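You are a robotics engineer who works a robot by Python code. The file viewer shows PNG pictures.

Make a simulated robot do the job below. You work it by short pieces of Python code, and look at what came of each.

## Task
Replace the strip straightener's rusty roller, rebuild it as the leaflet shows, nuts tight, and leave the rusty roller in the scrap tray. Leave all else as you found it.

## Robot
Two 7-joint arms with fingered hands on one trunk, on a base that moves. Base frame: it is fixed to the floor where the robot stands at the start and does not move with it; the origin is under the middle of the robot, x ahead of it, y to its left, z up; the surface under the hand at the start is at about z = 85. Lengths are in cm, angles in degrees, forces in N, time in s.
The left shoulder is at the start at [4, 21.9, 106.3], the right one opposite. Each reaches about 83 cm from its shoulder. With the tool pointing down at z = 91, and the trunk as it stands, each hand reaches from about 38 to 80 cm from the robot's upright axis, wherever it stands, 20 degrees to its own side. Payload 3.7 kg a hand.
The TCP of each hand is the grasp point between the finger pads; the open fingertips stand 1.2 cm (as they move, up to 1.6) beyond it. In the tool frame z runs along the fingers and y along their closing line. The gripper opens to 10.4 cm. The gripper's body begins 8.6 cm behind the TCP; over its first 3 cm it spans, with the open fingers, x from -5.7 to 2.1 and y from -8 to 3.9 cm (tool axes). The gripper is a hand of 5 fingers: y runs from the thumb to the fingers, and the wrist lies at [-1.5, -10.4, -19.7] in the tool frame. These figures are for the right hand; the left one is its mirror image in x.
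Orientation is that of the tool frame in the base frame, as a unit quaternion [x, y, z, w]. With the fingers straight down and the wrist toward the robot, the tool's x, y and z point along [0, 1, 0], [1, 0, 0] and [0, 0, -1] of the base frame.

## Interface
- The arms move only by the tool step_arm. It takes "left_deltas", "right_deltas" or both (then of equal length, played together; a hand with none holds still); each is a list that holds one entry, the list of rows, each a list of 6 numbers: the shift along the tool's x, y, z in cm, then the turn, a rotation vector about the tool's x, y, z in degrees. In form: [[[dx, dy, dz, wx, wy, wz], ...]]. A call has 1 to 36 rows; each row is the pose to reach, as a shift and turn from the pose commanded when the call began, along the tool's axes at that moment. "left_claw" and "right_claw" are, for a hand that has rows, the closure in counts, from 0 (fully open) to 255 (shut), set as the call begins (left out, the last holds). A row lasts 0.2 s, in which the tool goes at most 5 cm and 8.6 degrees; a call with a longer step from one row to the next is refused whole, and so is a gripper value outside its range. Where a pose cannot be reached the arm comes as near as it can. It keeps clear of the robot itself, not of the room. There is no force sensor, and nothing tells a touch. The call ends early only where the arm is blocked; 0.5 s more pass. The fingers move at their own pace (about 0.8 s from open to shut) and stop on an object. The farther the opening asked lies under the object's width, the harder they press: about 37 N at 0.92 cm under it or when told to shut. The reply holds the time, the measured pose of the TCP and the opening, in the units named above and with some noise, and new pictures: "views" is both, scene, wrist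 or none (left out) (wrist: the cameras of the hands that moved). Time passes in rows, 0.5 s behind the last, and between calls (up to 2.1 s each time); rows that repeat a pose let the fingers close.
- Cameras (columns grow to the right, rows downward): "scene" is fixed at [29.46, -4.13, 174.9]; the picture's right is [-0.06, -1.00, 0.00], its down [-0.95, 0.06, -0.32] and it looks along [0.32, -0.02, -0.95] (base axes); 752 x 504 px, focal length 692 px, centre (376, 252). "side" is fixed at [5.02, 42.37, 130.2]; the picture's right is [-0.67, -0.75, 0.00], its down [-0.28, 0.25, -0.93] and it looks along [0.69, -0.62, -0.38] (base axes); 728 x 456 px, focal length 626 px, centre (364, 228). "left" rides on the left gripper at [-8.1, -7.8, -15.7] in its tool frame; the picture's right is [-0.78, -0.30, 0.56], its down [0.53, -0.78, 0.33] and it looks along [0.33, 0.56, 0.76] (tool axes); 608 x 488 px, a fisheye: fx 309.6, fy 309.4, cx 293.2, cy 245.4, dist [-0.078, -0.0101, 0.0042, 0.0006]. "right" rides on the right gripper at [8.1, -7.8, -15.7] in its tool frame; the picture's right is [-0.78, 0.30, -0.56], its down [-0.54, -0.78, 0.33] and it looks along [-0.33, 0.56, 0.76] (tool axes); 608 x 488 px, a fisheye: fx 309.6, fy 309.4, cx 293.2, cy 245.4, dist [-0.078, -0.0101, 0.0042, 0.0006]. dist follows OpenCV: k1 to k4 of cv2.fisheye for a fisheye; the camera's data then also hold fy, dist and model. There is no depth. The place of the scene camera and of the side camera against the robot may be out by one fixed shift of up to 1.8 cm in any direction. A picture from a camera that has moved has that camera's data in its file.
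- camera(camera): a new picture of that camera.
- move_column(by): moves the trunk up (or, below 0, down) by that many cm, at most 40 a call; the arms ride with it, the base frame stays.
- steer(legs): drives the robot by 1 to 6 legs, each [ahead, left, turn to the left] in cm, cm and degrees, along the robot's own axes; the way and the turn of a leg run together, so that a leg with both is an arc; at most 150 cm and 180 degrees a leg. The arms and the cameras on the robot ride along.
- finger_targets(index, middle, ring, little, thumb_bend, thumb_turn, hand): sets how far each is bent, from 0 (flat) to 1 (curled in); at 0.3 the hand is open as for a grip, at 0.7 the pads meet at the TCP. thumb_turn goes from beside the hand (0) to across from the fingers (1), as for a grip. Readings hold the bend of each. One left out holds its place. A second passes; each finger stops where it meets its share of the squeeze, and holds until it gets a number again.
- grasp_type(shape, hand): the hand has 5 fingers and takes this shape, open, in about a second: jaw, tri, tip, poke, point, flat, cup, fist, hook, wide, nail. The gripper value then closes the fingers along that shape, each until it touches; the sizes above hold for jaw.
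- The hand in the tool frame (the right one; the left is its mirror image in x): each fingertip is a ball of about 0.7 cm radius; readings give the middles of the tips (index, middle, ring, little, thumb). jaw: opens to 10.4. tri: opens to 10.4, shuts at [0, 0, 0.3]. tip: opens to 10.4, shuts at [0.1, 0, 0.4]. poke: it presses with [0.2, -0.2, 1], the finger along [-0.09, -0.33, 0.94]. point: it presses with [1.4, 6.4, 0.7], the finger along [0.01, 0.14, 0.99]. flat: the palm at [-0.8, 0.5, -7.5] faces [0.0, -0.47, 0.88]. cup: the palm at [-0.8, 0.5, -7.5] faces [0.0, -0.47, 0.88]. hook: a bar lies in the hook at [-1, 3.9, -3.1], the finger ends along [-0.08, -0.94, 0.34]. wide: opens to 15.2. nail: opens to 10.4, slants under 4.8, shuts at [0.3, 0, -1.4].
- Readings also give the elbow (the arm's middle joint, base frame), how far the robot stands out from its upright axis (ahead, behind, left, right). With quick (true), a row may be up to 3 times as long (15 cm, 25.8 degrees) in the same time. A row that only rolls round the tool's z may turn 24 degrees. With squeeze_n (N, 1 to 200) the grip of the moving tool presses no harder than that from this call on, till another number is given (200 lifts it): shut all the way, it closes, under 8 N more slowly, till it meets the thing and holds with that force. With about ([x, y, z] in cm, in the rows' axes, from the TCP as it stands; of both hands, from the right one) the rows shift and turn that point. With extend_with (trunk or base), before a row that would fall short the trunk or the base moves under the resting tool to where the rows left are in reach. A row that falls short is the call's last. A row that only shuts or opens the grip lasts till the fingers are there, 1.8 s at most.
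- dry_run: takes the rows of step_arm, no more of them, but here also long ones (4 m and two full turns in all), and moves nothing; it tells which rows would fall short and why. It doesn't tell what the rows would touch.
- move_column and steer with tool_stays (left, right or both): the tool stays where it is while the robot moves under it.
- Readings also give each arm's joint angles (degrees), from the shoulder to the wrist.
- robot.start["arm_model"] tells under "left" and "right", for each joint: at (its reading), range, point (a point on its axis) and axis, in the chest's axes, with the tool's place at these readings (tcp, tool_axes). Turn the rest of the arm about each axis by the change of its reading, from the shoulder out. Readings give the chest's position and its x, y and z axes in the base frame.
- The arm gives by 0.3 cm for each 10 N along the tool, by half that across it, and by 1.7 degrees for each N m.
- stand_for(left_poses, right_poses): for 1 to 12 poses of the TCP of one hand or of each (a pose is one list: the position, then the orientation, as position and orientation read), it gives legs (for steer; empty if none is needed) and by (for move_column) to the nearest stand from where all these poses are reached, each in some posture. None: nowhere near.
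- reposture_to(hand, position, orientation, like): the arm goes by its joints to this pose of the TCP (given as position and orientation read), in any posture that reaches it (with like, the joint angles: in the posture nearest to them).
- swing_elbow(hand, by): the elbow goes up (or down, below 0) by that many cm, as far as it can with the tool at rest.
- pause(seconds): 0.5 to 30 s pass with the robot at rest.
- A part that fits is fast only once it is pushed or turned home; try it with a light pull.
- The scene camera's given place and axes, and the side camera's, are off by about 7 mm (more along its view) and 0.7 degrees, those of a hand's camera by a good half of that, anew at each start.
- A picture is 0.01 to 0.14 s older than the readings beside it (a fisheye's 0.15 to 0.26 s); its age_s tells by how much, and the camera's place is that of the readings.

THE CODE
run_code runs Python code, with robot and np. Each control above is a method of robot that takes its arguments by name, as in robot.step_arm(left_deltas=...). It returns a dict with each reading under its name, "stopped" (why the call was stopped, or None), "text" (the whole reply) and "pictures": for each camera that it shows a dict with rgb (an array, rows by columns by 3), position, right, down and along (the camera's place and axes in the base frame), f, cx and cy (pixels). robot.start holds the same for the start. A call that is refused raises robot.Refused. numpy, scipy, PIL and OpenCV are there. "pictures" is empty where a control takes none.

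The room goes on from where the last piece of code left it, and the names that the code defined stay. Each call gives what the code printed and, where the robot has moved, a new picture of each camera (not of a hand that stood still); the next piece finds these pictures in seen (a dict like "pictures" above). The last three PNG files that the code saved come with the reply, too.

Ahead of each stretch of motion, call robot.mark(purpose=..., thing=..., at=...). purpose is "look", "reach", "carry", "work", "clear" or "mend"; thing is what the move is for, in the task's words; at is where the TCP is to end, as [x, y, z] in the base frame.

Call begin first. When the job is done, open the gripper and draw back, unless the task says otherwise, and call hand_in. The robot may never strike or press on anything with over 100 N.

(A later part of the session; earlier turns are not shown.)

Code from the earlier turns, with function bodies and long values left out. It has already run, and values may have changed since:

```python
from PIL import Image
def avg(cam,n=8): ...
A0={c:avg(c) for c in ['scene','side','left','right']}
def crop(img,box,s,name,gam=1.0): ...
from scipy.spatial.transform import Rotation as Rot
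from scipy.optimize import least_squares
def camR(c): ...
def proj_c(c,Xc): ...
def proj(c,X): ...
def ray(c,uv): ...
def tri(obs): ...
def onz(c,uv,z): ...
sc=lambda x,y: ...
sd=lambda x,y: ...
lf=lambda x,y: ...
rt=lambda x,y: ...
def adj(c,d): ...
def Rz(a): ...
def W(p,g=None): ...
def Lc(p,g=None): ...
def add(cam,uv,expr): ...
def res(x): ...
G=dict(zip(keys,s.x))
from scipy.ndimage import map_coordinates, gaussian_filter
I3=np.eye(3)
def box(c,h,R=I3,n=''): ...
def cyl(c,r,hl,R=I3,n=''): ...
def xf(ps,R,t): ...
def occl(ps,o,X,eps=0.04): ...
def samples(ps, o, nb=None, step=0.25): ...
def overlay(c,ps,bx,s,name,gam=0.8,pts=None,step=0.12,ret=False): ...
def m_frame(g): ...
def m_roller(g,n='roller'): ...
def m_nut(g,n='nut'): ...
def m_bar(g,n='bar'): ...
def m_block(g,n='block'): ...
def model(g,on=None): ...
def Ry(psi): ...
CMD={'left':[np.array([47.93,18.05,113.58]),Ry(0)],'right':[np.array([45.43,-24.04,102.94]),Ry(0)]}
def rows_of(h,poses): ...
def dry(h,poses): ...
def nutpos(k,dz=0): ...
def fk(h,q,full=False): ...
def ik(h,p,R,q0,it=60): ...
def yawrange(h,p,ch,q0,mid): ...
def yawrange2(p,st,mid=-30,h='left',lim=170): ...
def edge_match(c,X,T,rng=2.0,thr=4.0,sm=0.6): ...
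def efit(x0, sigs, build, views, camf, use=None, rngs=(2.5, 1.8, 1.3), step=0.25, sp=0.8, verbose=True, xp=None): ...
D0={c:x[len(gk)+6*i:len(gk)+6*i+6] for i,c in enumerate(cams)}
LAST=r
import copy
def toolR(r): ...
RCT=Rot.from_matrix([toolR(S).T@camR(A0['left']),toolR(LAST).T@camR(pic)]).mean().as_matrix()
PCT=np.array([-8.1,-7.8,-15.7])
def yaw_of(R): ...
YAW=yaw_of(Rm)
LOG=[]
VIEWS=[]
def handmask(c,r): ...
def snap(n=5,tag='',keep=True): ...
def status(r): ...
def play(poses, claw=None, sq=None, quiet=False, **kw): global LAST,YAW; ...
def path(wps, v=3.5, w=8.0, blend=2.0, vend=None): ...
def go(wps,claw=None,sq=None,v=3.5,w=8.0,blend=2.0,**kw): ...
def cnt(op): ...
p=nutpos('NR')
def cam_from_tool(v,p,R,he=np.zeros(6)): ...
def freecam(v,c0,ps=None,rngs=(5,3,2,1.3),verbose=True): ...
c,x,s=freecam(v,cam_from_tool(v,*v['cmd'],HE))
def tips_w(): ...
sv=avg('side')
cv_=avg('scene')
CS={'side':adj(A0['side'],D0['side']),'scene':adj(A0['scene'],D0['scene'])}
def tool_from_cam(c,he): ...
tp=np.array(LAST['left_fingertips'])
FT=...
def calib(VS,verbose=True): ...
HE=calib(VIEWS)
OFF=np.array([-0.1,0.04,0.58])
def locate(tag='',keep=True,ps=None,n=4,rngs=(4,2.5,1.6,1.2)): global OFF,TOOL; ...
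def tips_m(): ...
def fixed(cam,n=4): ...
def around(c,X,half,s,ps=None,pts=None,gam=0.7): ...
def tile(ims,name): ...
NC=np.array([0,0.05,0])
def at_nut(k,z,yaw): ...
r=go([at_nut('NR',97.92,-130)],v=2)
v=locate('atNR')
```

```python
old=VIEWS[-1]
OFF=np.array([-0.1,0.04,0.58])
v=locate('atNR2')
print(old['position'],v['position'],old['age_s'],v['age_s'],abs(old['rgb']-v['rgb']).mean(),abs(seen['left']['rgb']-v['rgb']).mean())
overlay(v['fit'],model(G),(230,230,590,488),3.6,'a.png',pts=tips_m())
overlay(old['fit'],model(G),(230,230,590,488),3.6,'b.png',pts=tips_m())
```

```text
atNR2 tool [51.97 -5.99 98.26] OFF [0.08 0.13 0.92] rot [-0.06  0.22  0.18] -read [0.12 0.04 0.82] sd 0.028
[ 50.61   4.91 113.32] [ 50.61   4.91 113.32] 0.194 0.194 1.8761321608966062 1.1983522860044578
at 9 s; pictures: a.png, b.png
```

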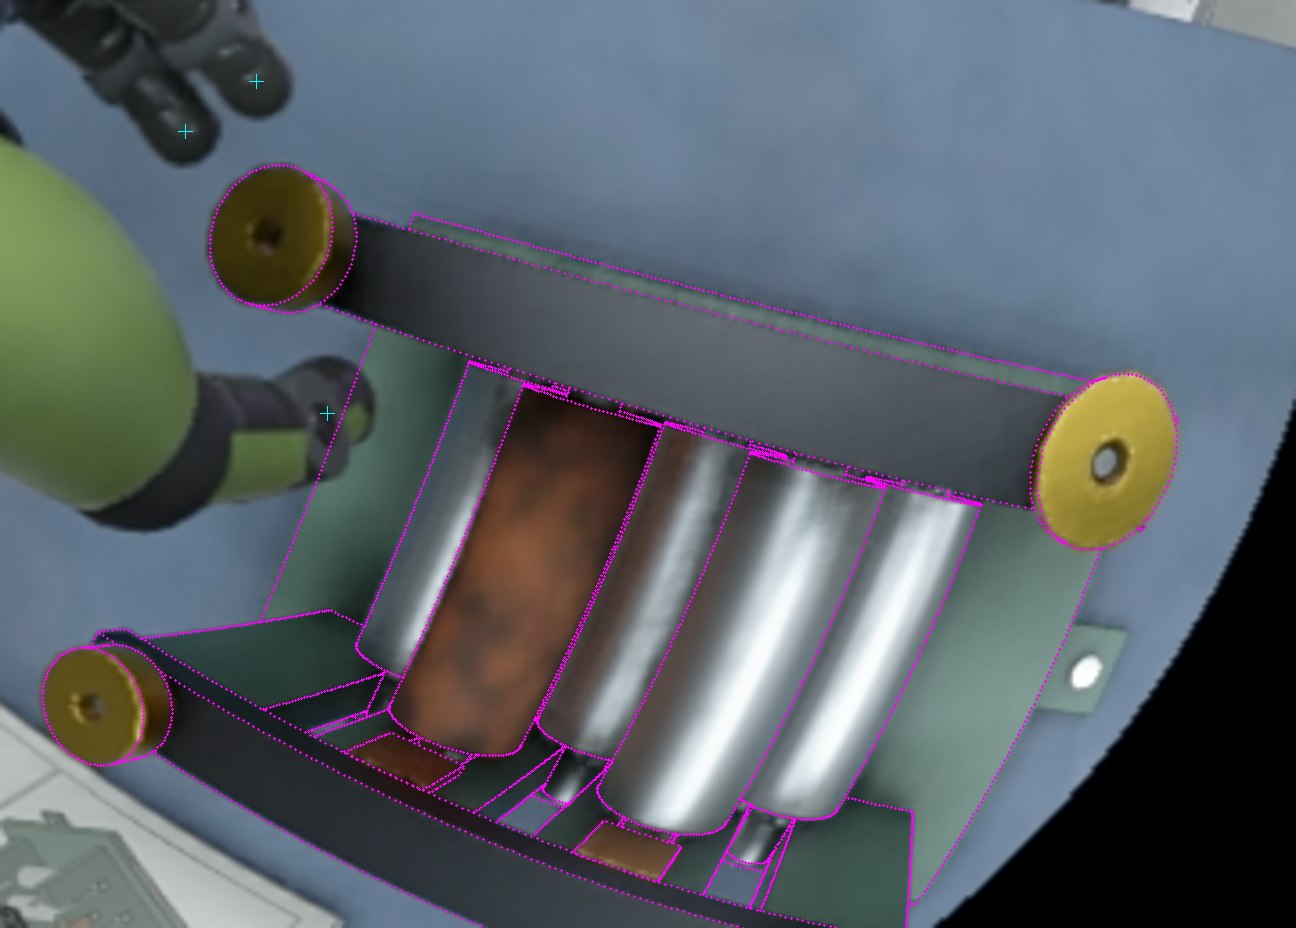

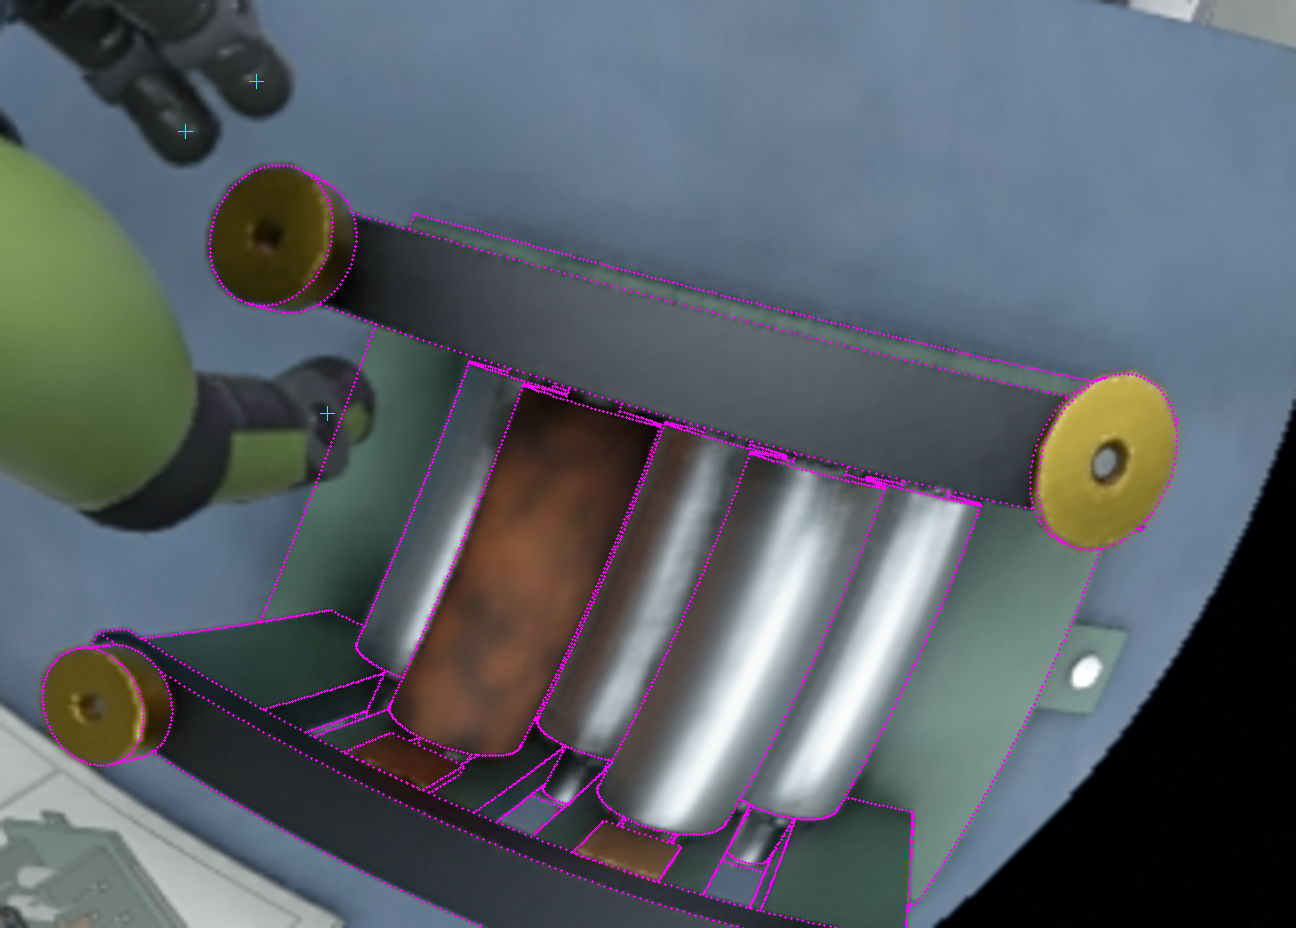

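```python
VIEWS.pop()
def grip(claw,sq=None,**kw): 
    r=play([(CMD['left'][0],YAW,CMD['left'][1])],claw,sq,**kw);print('   tips',[r['left_fingertips'][i] for i in(0,1,4)]);return r
r=grip(255)
v=locate('gripNR')
tile([around(v['fit'],nutpos('NR'),60,5,None,tips_m()),around(fixed('side'),nutpos('NR'),50,6,None,tips_m())],'a.png')
```

```text
t 10.7 stop None pos [51.98, -6.08, 97.42] err [0.1  0.04 0.08] rot [0.12 0.32 0.23] yaw -130.0 open 1.41
   tips [[-0.8, 1.72, 0.38], [1.18, 1.23, 0.23], [-0.61, -1.46, 0.2]]
gripNR tool [51.87 -5.97 97.93] OFF [-0.02  0.15  0.59] rot [-0.05  0.06  0.14] -read [-0.11  0.11  0.51] sd 0.028
at 11 s; pictures: scene, left, side, a.png
```

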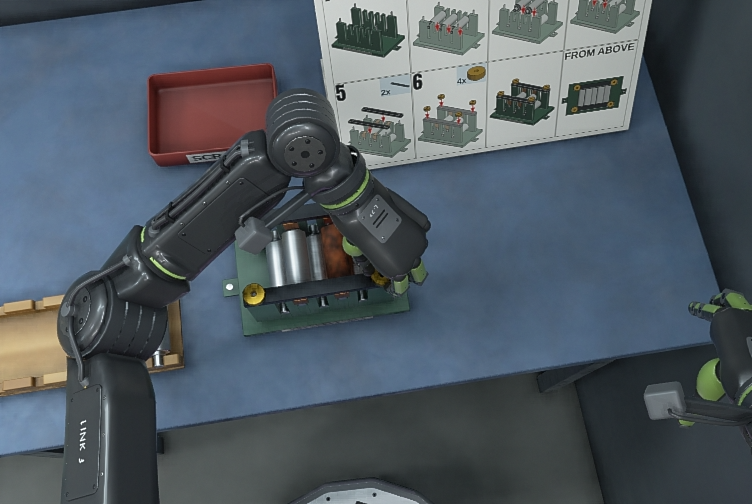

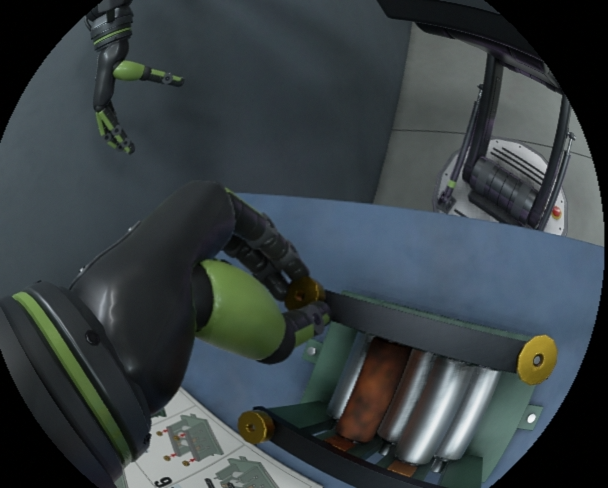

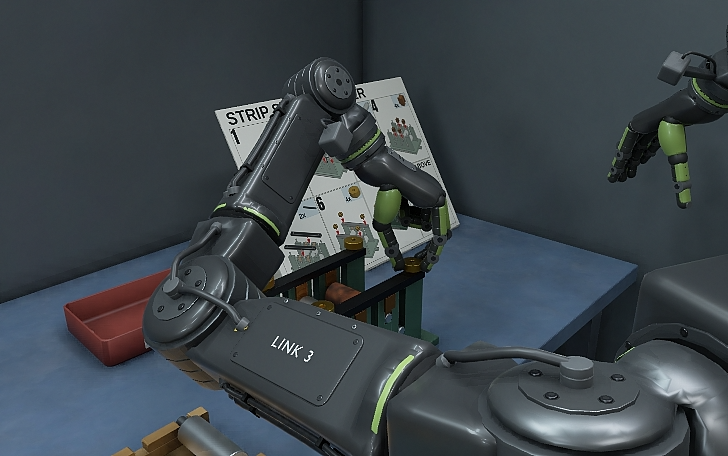

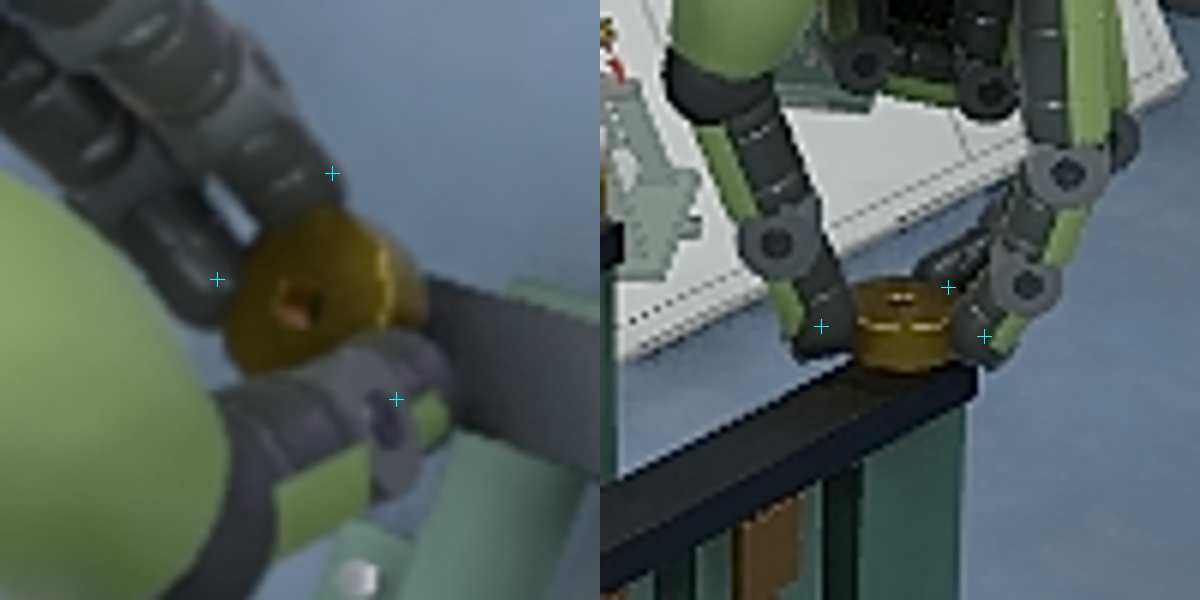

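```python
def roll_rows(p1,y1,w=16,first=6):
    # shift goes into the first and last (small) rows; the rest are pure rolls
    p0=CMD['left'][0];y0=YAW;s=np.sign(y1-y0);tot=abs(y1-y0)
    head=[first,min(w,first*2)];tail=[min(w,9),3,0.4];mid=tot-sum(head)-sum(tail);n=int(np.ceil(mid/w))
    st=head+[mid/n]*n+tail;ys=y0+s*np.cumsum(st);ys[-1]=y1
    return [(np.array(p1,float),float(y)) for y in ys]
robot.mark(purpose='work',thing='nut',at=[float(a) for a in CMD['left'][0]])
p1=CMD['left'][0]+np.array([-0.07,-0.09,0.03])
r=play(roll_rows(p1,80,15));print([r['left_fingertips'][i] for i in(0,1,4)],r['left_elbow'],r['left_joint angles'],r['chest position'])
v=locate('turn1')
def nutfit(v,k,c=None,g0=None,sig_=(0.3,0.3,0.5),extra=(),rngs=(4,2.5,1.5)):
    on=copy.deepcopy(v['on']);on['nuts']=on['nuts']-{k};base=model(G,on);g0=nutpos(k) if g0 is None else g0
    cs=[c or v['fit']]+list(extra)
    x,s=efit(np.zeros(3),sig_,lambda x,i:base+xf(m_nut(G,'T'),I3,g0+x),cs,lambda x,i:cs[i],use=lambda n:n=='T',rngs=rngs,step=0.12,verbose=False)
    return g0+x,s
sv=fixed('side')
tile([around(v['fit'],nutpos('NR'),60,5,model(G),tips_m()),around(sv,nutpos('NR'),50,6,model(G),tips_m())],'a.png')
```

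```text
t 14.5 stop None pos [50.93, -6.49, 97.55] err [-0.88 -0.28  0.18] rot [ 0.11 -0.01 -0.21] yaw 80.0 open 0.92
[[-1.21, 1.95, 0.46], [1.08, -0.17, -0.32], [-0.12, -1.2, 0.17]] [41.37, 11.92, 123.06] [123.5, 5.8, -118.2, 79.1, 115.5, -111.0, 158.6] [3.8, -0.08, 106.2]
turn1 tool [51.82 -6.47 97.97] OFF [ 0.01 -0.26  0.6 ] rot [1.15 0.8  0.  ] -read [0.89 0.02 0.42] sd 0.061
at 15 s; pictures: scene, right, left, side, a.png
```

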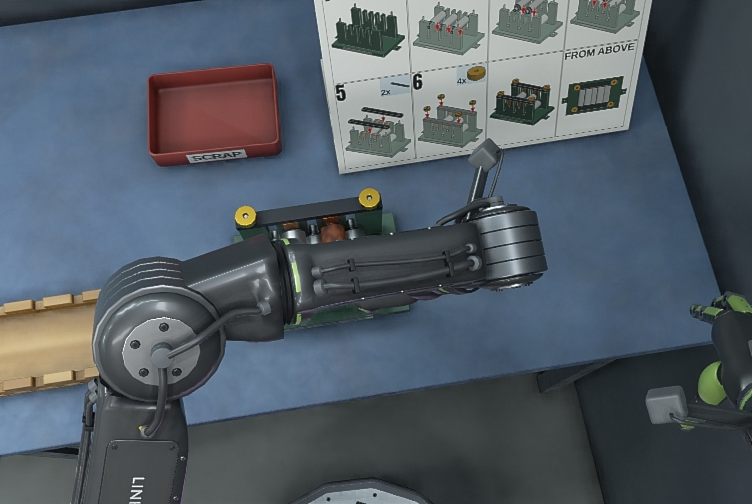

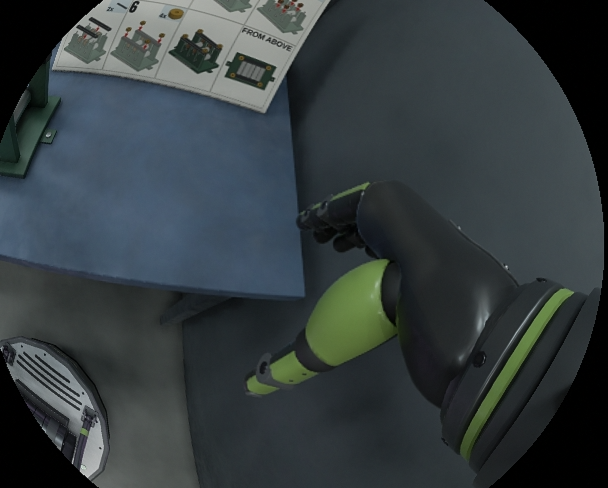

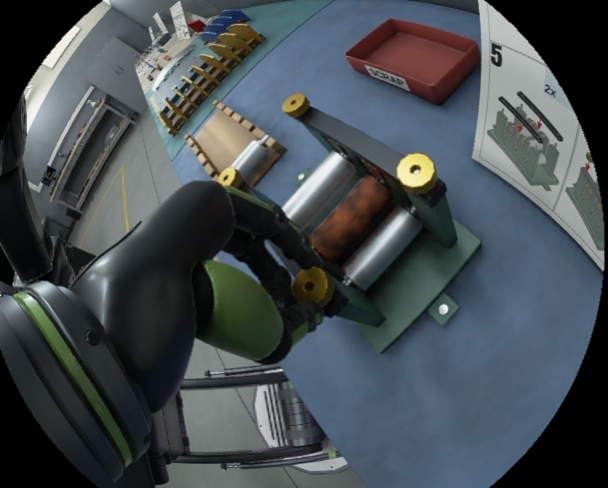

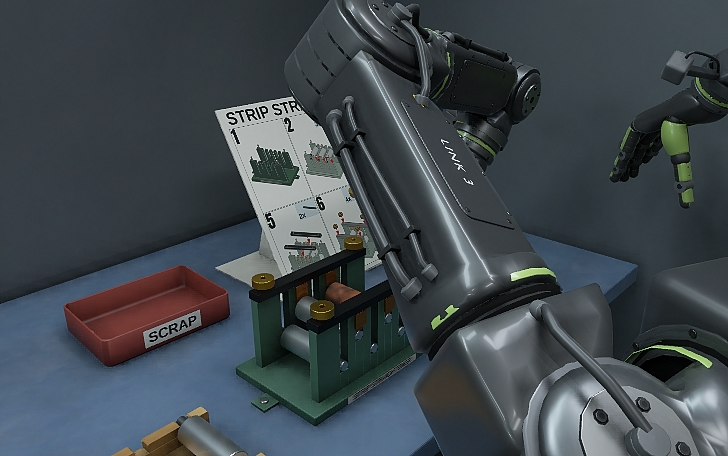

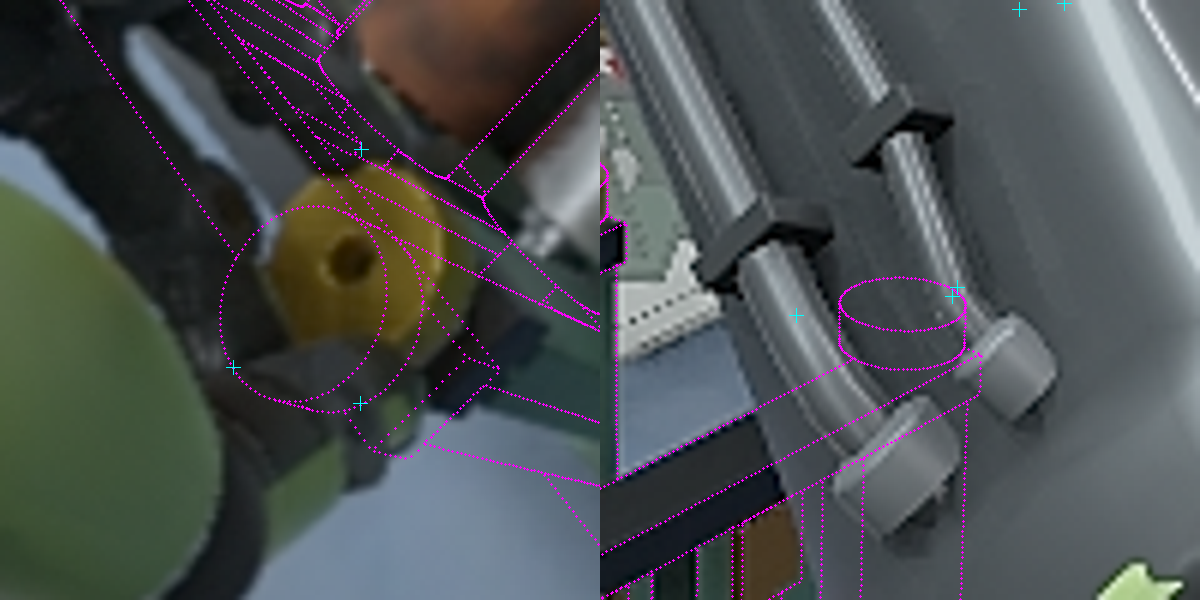

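```python
print(LAST['text'])
for c_,y_,r_ in LOG: print(r_['time_s'],r_['robot x, y, heading'],r_['chest position'],r_['right_position'],np.round(r_['chest axes'],4).tolist(),r_['trunk travel left (down, up)'])
v=VIEWS[-1]
c,x,s=freecam(v,cam_from_tool(v,np.array(LAST['left_position'])+[0,0,0.4],v['cmd'][1],HE),rngs=(5,4,2.5,1.6,1.2));v['fit']=c
TOOL=tool_from_cam(c,HE);print(TOOL[0],TOOL[0]-CMD['left'][0],Rot.from_matrix(TOOL[1]@v['cmd'][1].T).as_rotvec(degrees=True).round(2))
overlay(c,model(G),(210,80,500,370),4,'a.png',pts=tips_m())
```

```text
time_s: 14.5
left_position: [50.93, -6.49, 97.55]
left_orientation: [0.089, 0.996, 0.001, 0.0]
left_opening: 0.92
left_shape: tri
left_bend: [0.59, 0.74, 1.0, 1.0, 0.63, 1.0]
left_fingertips: [[-1.21, 1.95, 0.46], [1.08, -0.17, -0.32], [2.5, -0.43, -6.64], [3.64, -0.57, -7.08], [-0.12, -1.2, 0.17]]
left_joint angles: [123.5, 5.8, -118.2, 79.1, 115.5, -111.0, 158.6]
left_elbow: [41.37, 11.92, 123.06]
right_position: [38.54, -37.76, 102.96]
right_orientation: [0.817, 0.577, 0.001, -0.001]
right_opening: 10.35
right_shape: jaw
right_bend: [0.3, 0.3, 0.3, 0.3, 0.3, 0.97]
right_fingertips: [[0.58, 5.83, 0.36], [-1.09, 5.88, 0.52], [-2.8, 5.93, 0.06], [-4.23, 5.71, -1.92], [-0.07, -5.9, 0.17]]
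right_joint angles: [-16.4, 135.7, 30.6, 117.3, 101.8, -51.7, 55.2]
right_elbow: [1.03, -44.88, 128.07]
left joints allow a turn about the tool's z of: [310.0, -30.0]
trunk travel left (down, up): [-30.0, 17.1]
robot x, y, heading: [4.5, 0.31, -19.9]
stands out: [52.8, 40.0, 30.3, 51.6]
chest position: [3.8, -0.08, 106.2]
chest axes: [[0.9417, -0.3364, 0.0009], [0.3364, 0.9417, 0.0032], [-0.0019, -0.0027, 1.0]]
5.5 [4.5, 0.33, -19.8] [4.16, 0.22, 106.25] [38.75, -37.66, 102.89] [[0.9418, -0.3361, -0.0014], [0.3361, 0.9418, 0.0003], [0.0012, -0.0007, 1.0]] [-30.0, 17.1]
7.6 [4.5, 0.32, -19.8] [4.24, 0.13, 105.79] [38.73, -37.69, 102.93] [[0.9418, -0.336, -0.0015], [0.336, 0.9418, 0.0006], [0.0012, -0.001, 1.0]] [-30.0, 17.1]
8.8 [4.5, 0.33, -19.8] [4.25, 0.18, 106.11] [38.76, -37.68, 102.89] [[0.9418, -0.3361, -0.0017], [0.3361, 0.9418, 0.0005], [0.0015, -0.001, 1.0]] [-30.0, 17.1]
10.7 [4.5, 0.33, -19.8] [4.3, 0.13, 106.11] [38.9, -37.83, 102.81] [[0.9418, -0.3361, -0.0023], [0.3361, 0.9418, 0.0007], [0.0019, -0.0015, 1.0]] [-30.0, 17.1]
14.5 [4.5, 0.31, -19.9] [3.8, -0.08, 106.2] [38.54, -37.76, 102.96] [[0.9417, -0.3364, 0.0009], [0.3364, 0.9417, 0.0032], [-0.0019, -0.0027, 1.0]] [-30.0, 17.1]
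n [1398] med [0.36]
[50.96148714 -6.41751212 98.02149606] [-0.85307326 -0.20755022  0.65149606] [ 0.4   0.1  -0.66]
at 15 s; pictures: a.png
```

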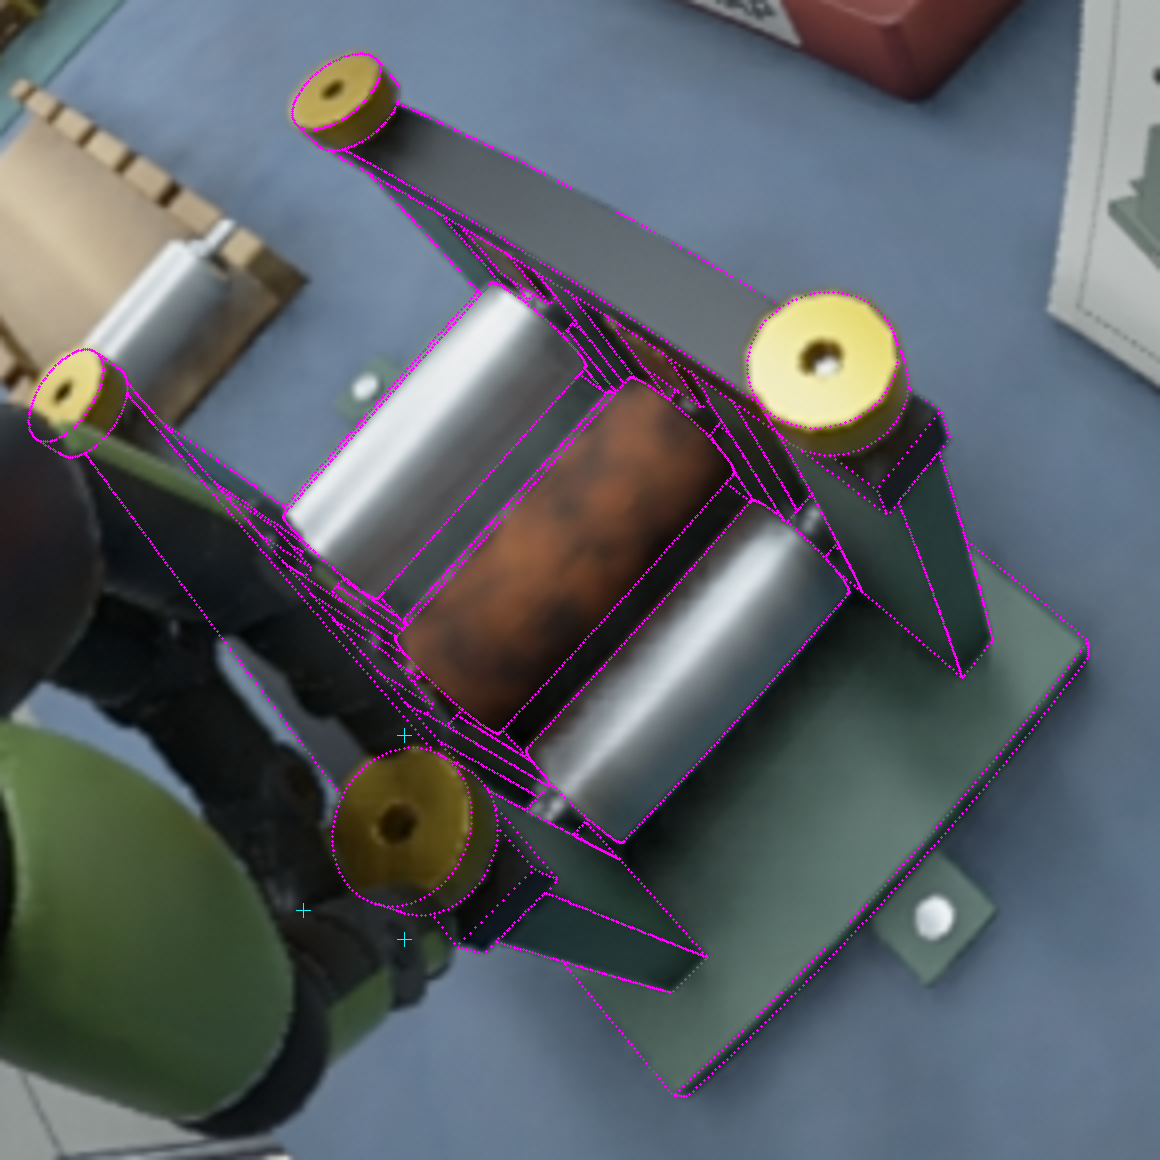

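```python
VIEWS.pop()
robot.mark(purpose='work',thing='nut',at=[float(a) for a in CMD['left'][0]])
r=grip(cnt(4.2))
OFF=np.array([-0.1,0.04,0.58])
v=locate('open80',rngs=(6,4,2.5,1.6,1.2))
print(nutfit(v,'NR',sig_=(0.03,0.03,0.5)),nutpos('NR'));print(nutfit(v,'FR',sig_=(0.03,0.03,0.5)),nutpos('FR'))
print(r['chest position'])
tile([around(v['fit'],nutpos('NR'),40,8,model(G),tips_m()),around(v['fit'],nutpos('NR'),40,8),],'a.png')
```

```text
t 16.6 stop None pos [51.39, -6.13, 97.55] err [-0.42  0.08  0.18] rot [-0.1   0.12  0.13] yaw 80.0 open 4.32
   tips [[-0.89, 2.77, 0.32], [0.85, 2.84, 0.4], [0.06, -2.88, 0.24]]
open80 tool [51.54 -6.17 98.02] OFF [-0.27  0.04  0.65] rot [0.37 0.13 0.05] -read [ 0.15 -0.04  0.47] sd 0.026
(array([51.76363479, -6.11894729, 97.9005374 ]), array([0.01715487, 0.02629672, 0.05214218])) [51.75242102 -6.11826412 97.89714938]
(array([61.3377397 , -5.13500568, 97.85374308]), array([0.01081746, 0.02385118, 0.03917091])) [61.34584911 -5.15584374 97.89714938]
[4.33, -0.01, 106.19]
at 17 s; pictures: scene, left, side, a.png
```

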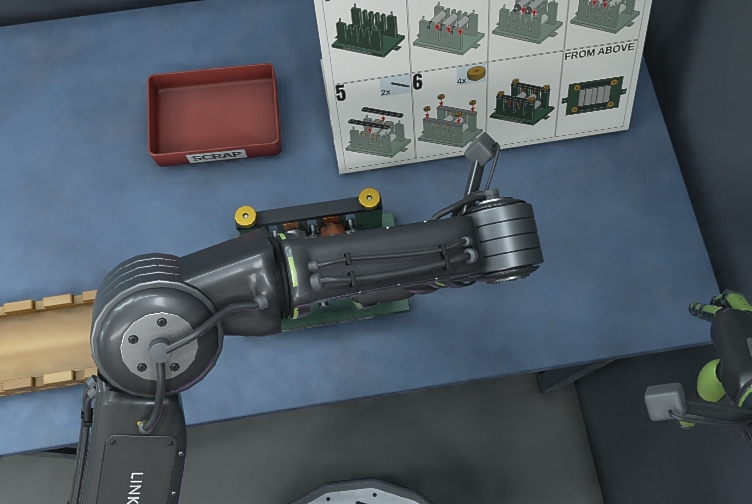

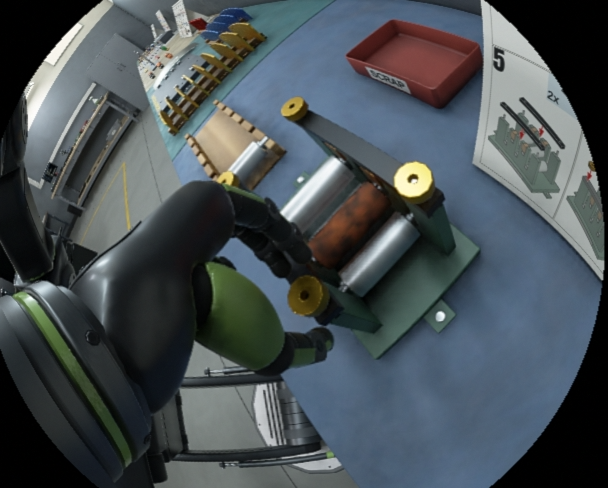

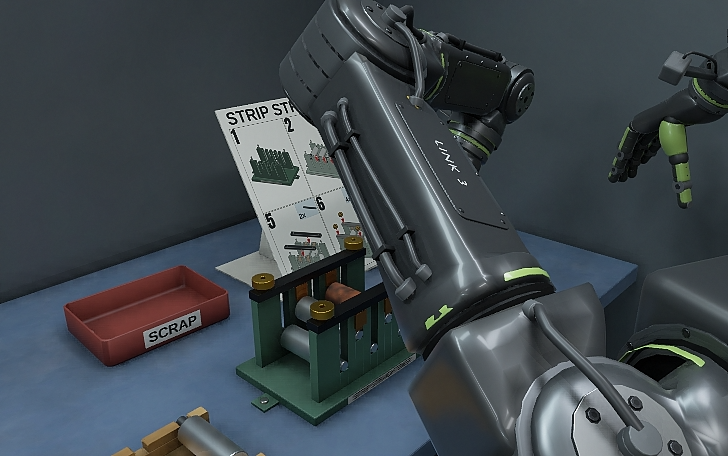

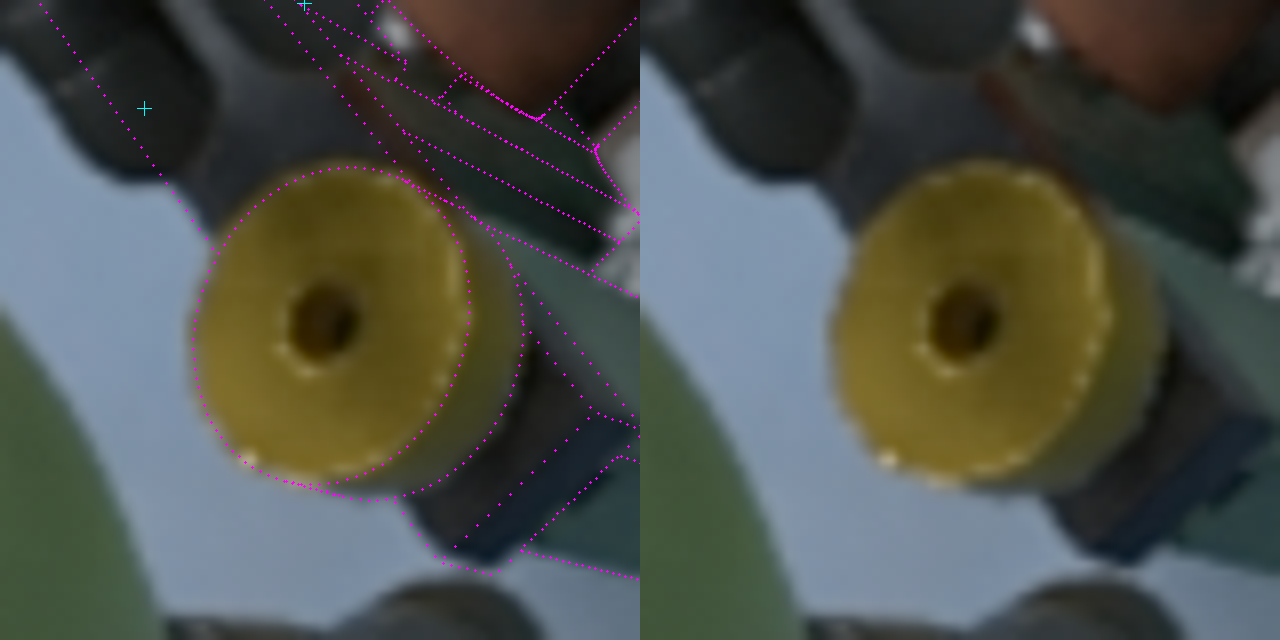

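```python
def rewind_rows(p1,y1,w=22,lift=0.35):
    p0=CMD['left'][0];y0=YAW;s=np.sign(y1-y0);tot=abs(y1-y0)
    head=[5,14];tail=[14,6,1.2,0.1];mid=tot-sum(head)-sum(tail);n=int(np.ceil(mid/w))
    st=head+[mid/n]*n+tail;ys=y0+s*np.cumsum(st);ys[-1]=y1
    pm=(p0+np.array(p1))/2;pm[2]=max(p0[2],p1[2])+lift
    return [(pm if i<len(ys)-3 else np.array(p1,float),float(y)) for i,y in enumerate(ys)]
OFF=np.array([-0.06,0.1,0.59])
r=play(rewind_rows(at_nut('NR',97.92,-130)[0],-130));print(r['left_elbow'],r['left_joint angles'],r['chest position'])
v=locate('open-130')
print(nutfit(v,'NR',sig_=(0.03,0.03,0.5)));print(nutfit(VIEWS[3],'NR',sig_=(0.03,0.03,0.5)),VIEWS[3]['tag'])
sv=fixed('side',8)
def topview(c,X,half=1.8,n=400,z=None):
    g=np.linspace(-half,half,n);xx,yy=np.meshgrid(g,g);Q=np.c_[X[0]-yy.ravel(),X[1]-xx.ravel(),np.full(n*n,X[2])]
    uv=proj(c,Q)-0.5;im=np.stack([map_coordinates(np.asarray(c['rgb'],float)[...,i],[uv[:,1],uv[:,0]],order=3,mode='nearest').reshape(n,n) for i in range(3)],-1)
    return (255*(np.clip(im,0,255)/255)**0.6).astype(np.uint8)
tile([topview(VIEWS[3]['fit'],nutpos('NR')),topview(VIEWS[-2]['fit'],nutpos('NR')),topview(v['fit'],nutpos('NR'))],'a.png')
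tile([around(CS['side'],nutpos('NR'),25,12,model(G)),around(sv,nutpos('NR'),25,12,model(G))],'b.png')
```

```text
t 19.8 stop None pos [51.7, -6.12, 97.35] err [-0.14  0.06  0.02] rot [-0.04 -0.11  0.01] yaw -130.0 open 4.32
[45.98, 26.4, 110.57] [98.9, 35.5, -83.3, 80.9, 128.2, -85.2, -61.6] [4.24, 0.08, 106.3]
open-130 tool [51.71 -6.   97.94] OFF [-0.13  0.18  0.61] rot [-0.26 -0.18 -0.11] -read [0.01 0.12 0.59] sd 0.029
(array([51.76834383, -6.11786833, 97.91557705]), array([0.00924217, 0.02965348, 0.051837  ]))
(array([51.76244523, -6.11423749, 97.92226064]), array([0.00855578, 0.02847236, 0.04665407])) atNR
at 20 s; pictures: scene, left, side, a.png, b.png
```

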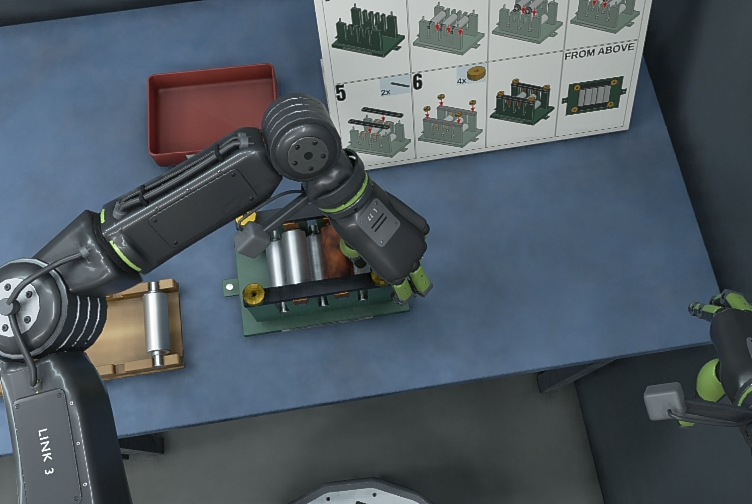

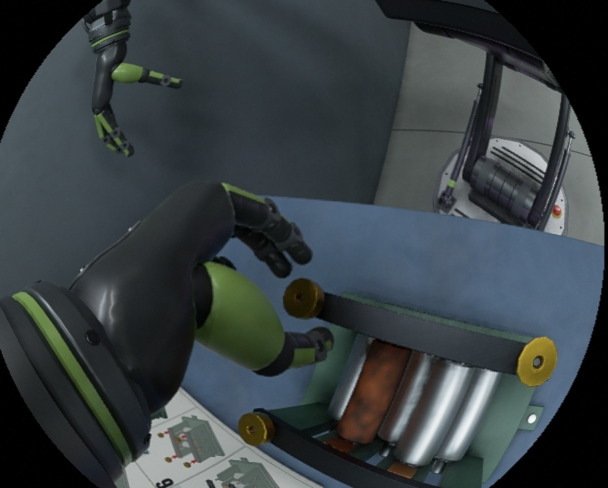

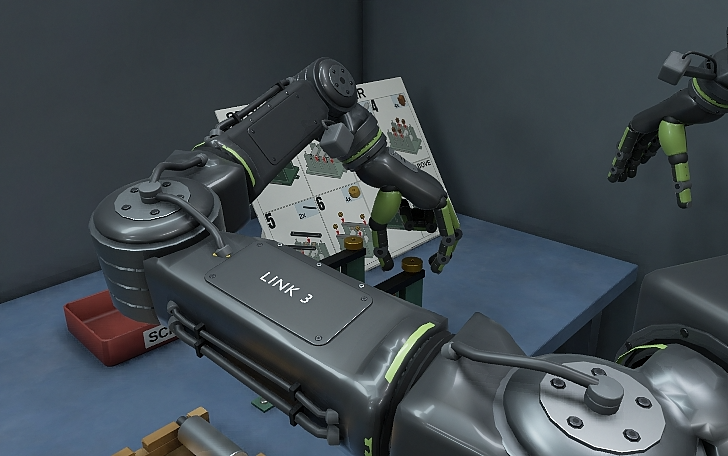

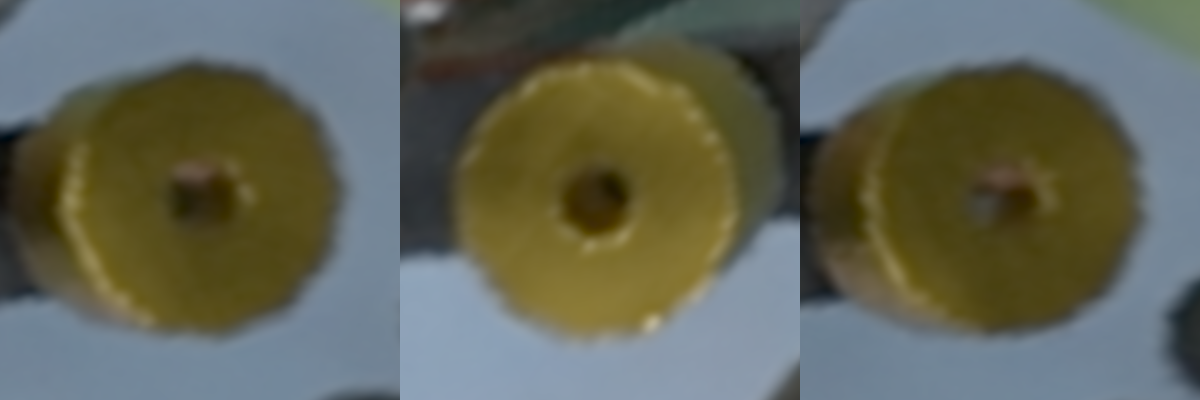

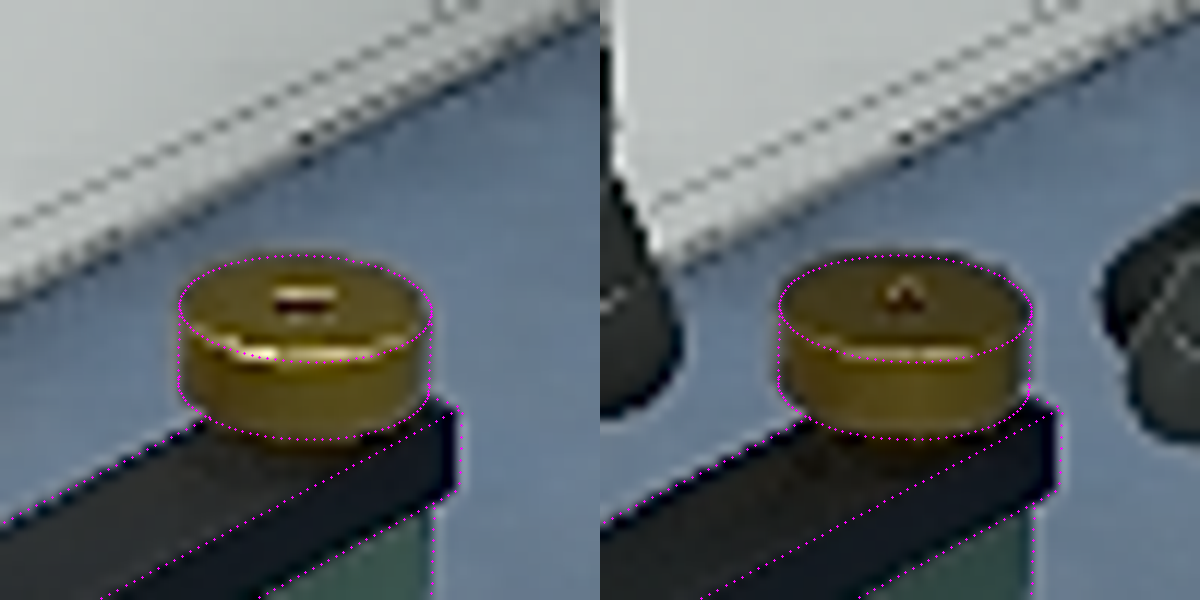

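```python
def facets(c,X,ns=(12,),full=False):
    a=np.radians(np.arange(0,360,2.0));rr=np.arange(1.0,1.5,0.01)
    Q=np.stack([X[0]+rr[None]*np.cos(a)[:,None],X[1]+rr[None]*np.sin(a)[:,None],np.full((len(a),len(rr)),X[2])],-1).reshape(-1,3)
    uv=proj(c,Q)-0.5;im=np.stack([map_coordinates(gaussian_filter(np.asarray(c['rgb'],float)[...,i],0.5),[uv[:,1],uv[:,0]],order=3,mode='nearest').reshape(len(a),-1) for i in range(3)],-1)
    g=np.linalg.norm(np.gradient(im,axis=1),axis=-1)**4;rad=(g*rr).sum(1)/g.sum(1)
    d=c['position']-X;ok=(np.cos(a)*d[0]+np.sin(a)*d[1])/np.hypot(d[0],d[1])<0.15
    if c.get('mask') is not None and False: pass
    out=[]
    for n in ns:
        A=np.c_[np.cos(n*a),np.sin(n*a),np.ones_like(a),np.cos(a),np.sin(a),np.cos(2*a),np.sin(2*a)][ok];co=np.linalg.lstsq(A,rad[ok],rcond=None)[0]
        out.append((n,round(float(np.hypot(*co[:2])),4),round(float(np.degrees(np.arctan2(co[1],co[0]))/n%(360/n)),1)))
    return out
for vv in [VIEWS[2],VIEWS[3],VIEWS[-2],VIEWS[-1]]: print(vv['tag'],facets(vv['fit'],nutpos('NR')+[0,0,-0.02],ns=(10,12,14,16,18)))
def yel(c): 
    a=np.asarray(c['rgb'],float);return (a[...,0]+a[...,1])/2-a[...,2]
u=proj(CS['side'],nutpos('NR'))[0].astype(int)
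for c in [CS['side'],sv]:
    y=yel(c)[u[1]-8:u[1]+0,u[0]-7:u[0]+8];print(y.mean(1).round(1))
    y=yel(c)[u[1]+7:u[1]+16,u[0]-7:u[0]+8];print('   ',y.mean(1).round(1))
```

```text
hoverNR [(10, 0.0031, 3.2), (12, 0.0143, 6.8), (14, 0.0035, 22.6), (16, 0.0006, 14.5), (18, 0.001, 16.0)]
atNR [(10, 0.0066, 11.3), (12, 0.0114, 6.6), (14, 0.0079, 15.6), (16, 0.0022, 20.2), (18, 0.0031, 10.6)]
open80 [(10, 0.0045, 4.9), (12, 0.009, 21.5), (14, 0.0093, 8.6), (16, 0.0084, 11.3), (18, 0.0044, 11.2)]
open-130 [(10, 0.0021, 18.1), (12, 0.0093, 21.0), (14, 0.0062, 6.1), (16, 0.0029, 13.3), (18, 0.0035, 11.6)]
[-27.2 -28.1 -26.7 -17.1   3.   23.2  34.5  40.4]
    [36.6 35.5 33.4 27.2 14.7  6.6  2.6 -0.5 -1.9]
[-27.8 -28.7 -27.  -17.8  -0.6  15.   23.2  24.1]
    [35.  34.3 31.8 24.8  9.8  5.3  2.2  0.  -1.2]
at 20 s; pictures: none, as the robot has not moved
```

```python
def nut_in_tool(k): return (nutpos(k)-TOOL[0])@TOOL[1]
r=play([(CMD['left'][0]+[0.03,-0.08,0],YAW)],cnt(1.5));print(r['left_fingertips'],r['left_bend'])
v=locate('grip2');print(nut_in_tool('NR'),r['chest position'])
tile([around(v['fit'],nutpos('NR'),60,5,None,tips_m()),around(fixed('side'),nutpos('NR'),50,6,None,tips_m())],'a.png')
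```

```text
t 20.9 stop None pos [51.67, -6.04, 97.3] err [-0.2   0.22 -0.03] rot [0.   0.   0.12] yaw -130.0 open 1.94
[[-0.83, 1.51, 0.32], [0.78, 1.69, 0.31], [2.46, -0.77, -6.18], [3.6, -0.72, -6.62], [-0.21, -1.55, 0.21]] [0.65, 0.63, 0.99, 1.0, 0.62, 1.0]
grip2 tool [51.76 -5.87 97.86] OFF [-0.11  0.39  0.53] rot [-0.11 -0.07  0.02] -read [0.09 0.17 0.56] sd 0.028
[ 0.14809897  0.1959907  -0.03591644] [4.23, 0.13, 106.29]
at 21 s; pictures: scene, left, side, a.png
```

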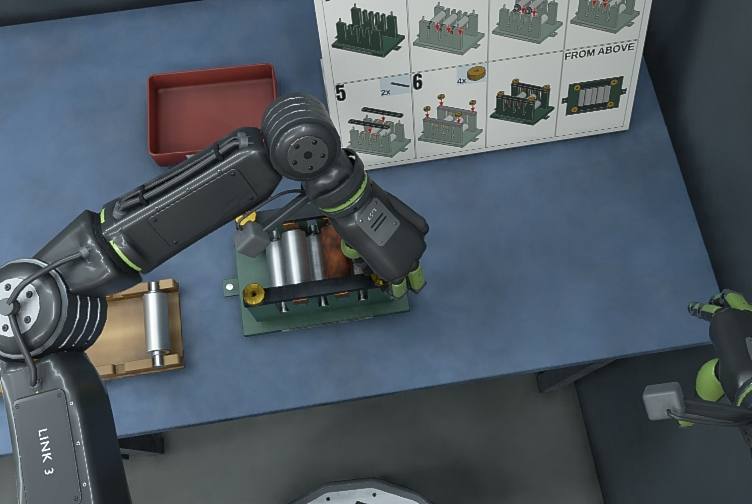

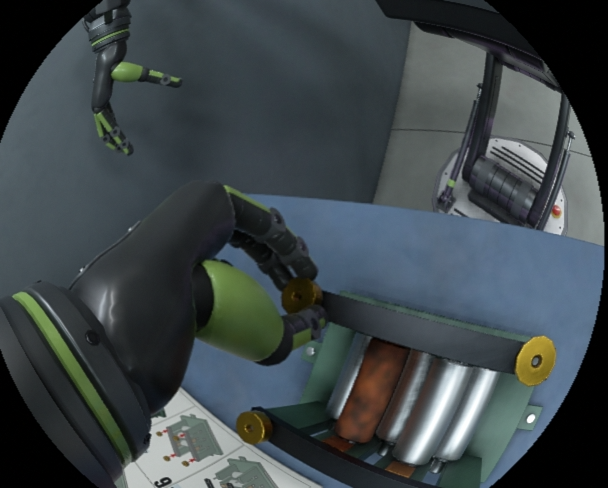

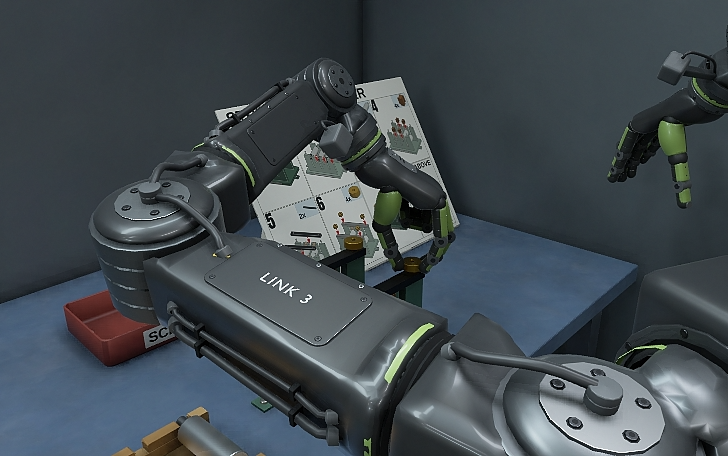

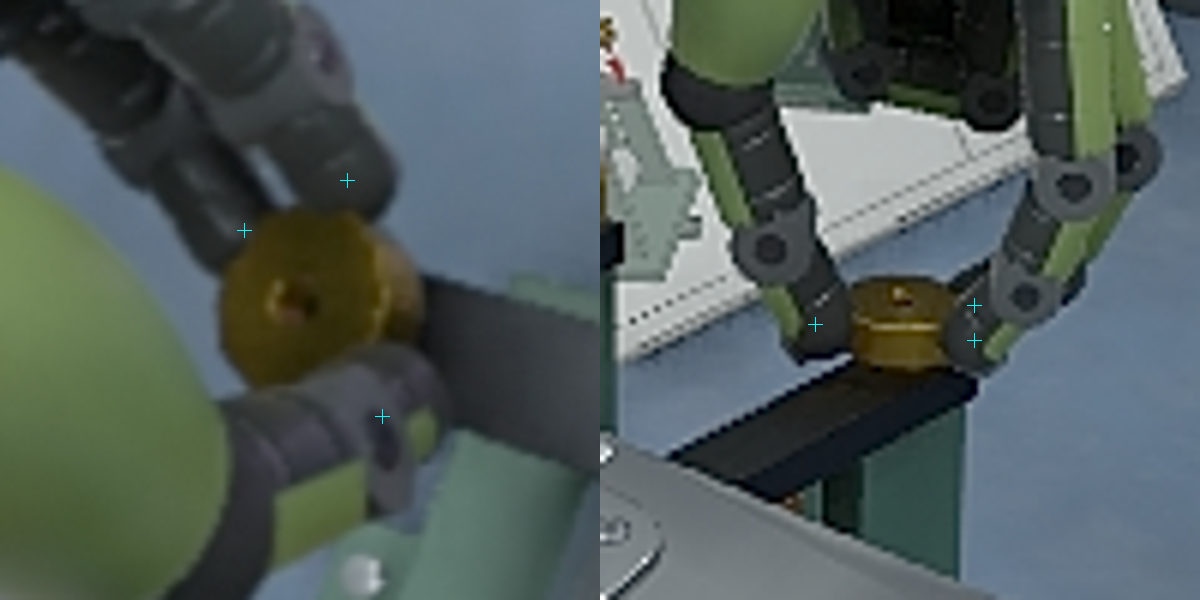

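```python
NC=np.array([0.08,0.2,0])
OFFT={'NR':{-130:np.array([-0.12,0.17,0.6]),80:np.array([-0.27,0.04,0.64])}}
def off_at(k,y):
    t=OFFT[k];ys=sorted(t);return np.array([np.interp(y,ys,[t[a][i] for a in ys]) for i in range(3)])
def nutpose(k,z,y): return (np.r_[nutpos(k)[:2],z]-off_at(k,y)-Ry(y)@NC,float(y))
def steps(tot,w,head,tail):
    head=[min(a,w) for a in head];tail=[min(a,w) for a in tail];mid=tot-sum(head)-sum(tail);n=max(1,int(np.ceil(mid/w)))
    return np.cumsum(head+[mid/n]*n+tail)/tot
def stroke(k,z0,z1,y1,w=14,head=(4,9),tail=(8,2.5,0.3)):
    y0=YAW;return [nutpose(k,z0+(z1-z0)*s,y0+(y1-y0)*s) for s in steps(abs(y1-y0),w,head,tail)]
try: r=play(stroke('NR',97.92,97.94,-85,w=12))
except robot.Refused as e: print('refused',e)
print(r['left_fingertips'],r['chest position'])
v=locate('t45');print(nut_in_tool('NR'),facets(v['fit'],nutpos('NR')))
sv=fixed('side',8)
tile([around(v['fit'],nutpos('NR'),60,5,None,tips_m()),around(sv,nutpos('NR'),25,12,xf(m_nut(G),I3,nutpos('NR')))],'a.png')
tile([topview(VIEWS[-2]['fit'],nutpos('NR')),topview(v['fit'],nutpos('NR'))],'b.png')
```

```text
t 22.9 stop None pos [51.6, -5.96, 97.37] err [-0.21  0.11  0.04] rot [-0.24  0.33  0.16] yaw -85.0 open 2.08
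[[-0.93, 1.49, 0.34], [1.01, 1.76, 0.31], [2.48, -0.42, -6.58], [3.74, -0.47, -7.14], [-0.15, -1.5, 0.27]] [4.11, 0.11, 105.91]
t45 tool [51.53 -5.9  97.9 ] OFF [-0.27  0.17  0.56] rot [-0.33  0.1   0.04] -read [-0.07  0.06  0.53] sd 0.033
[ 0.19854804  0.23443196 -0.00025967] [(12, 0.024, 12.6)]
at 23 s; pictures: scene, left, side, a.png, b.png
```

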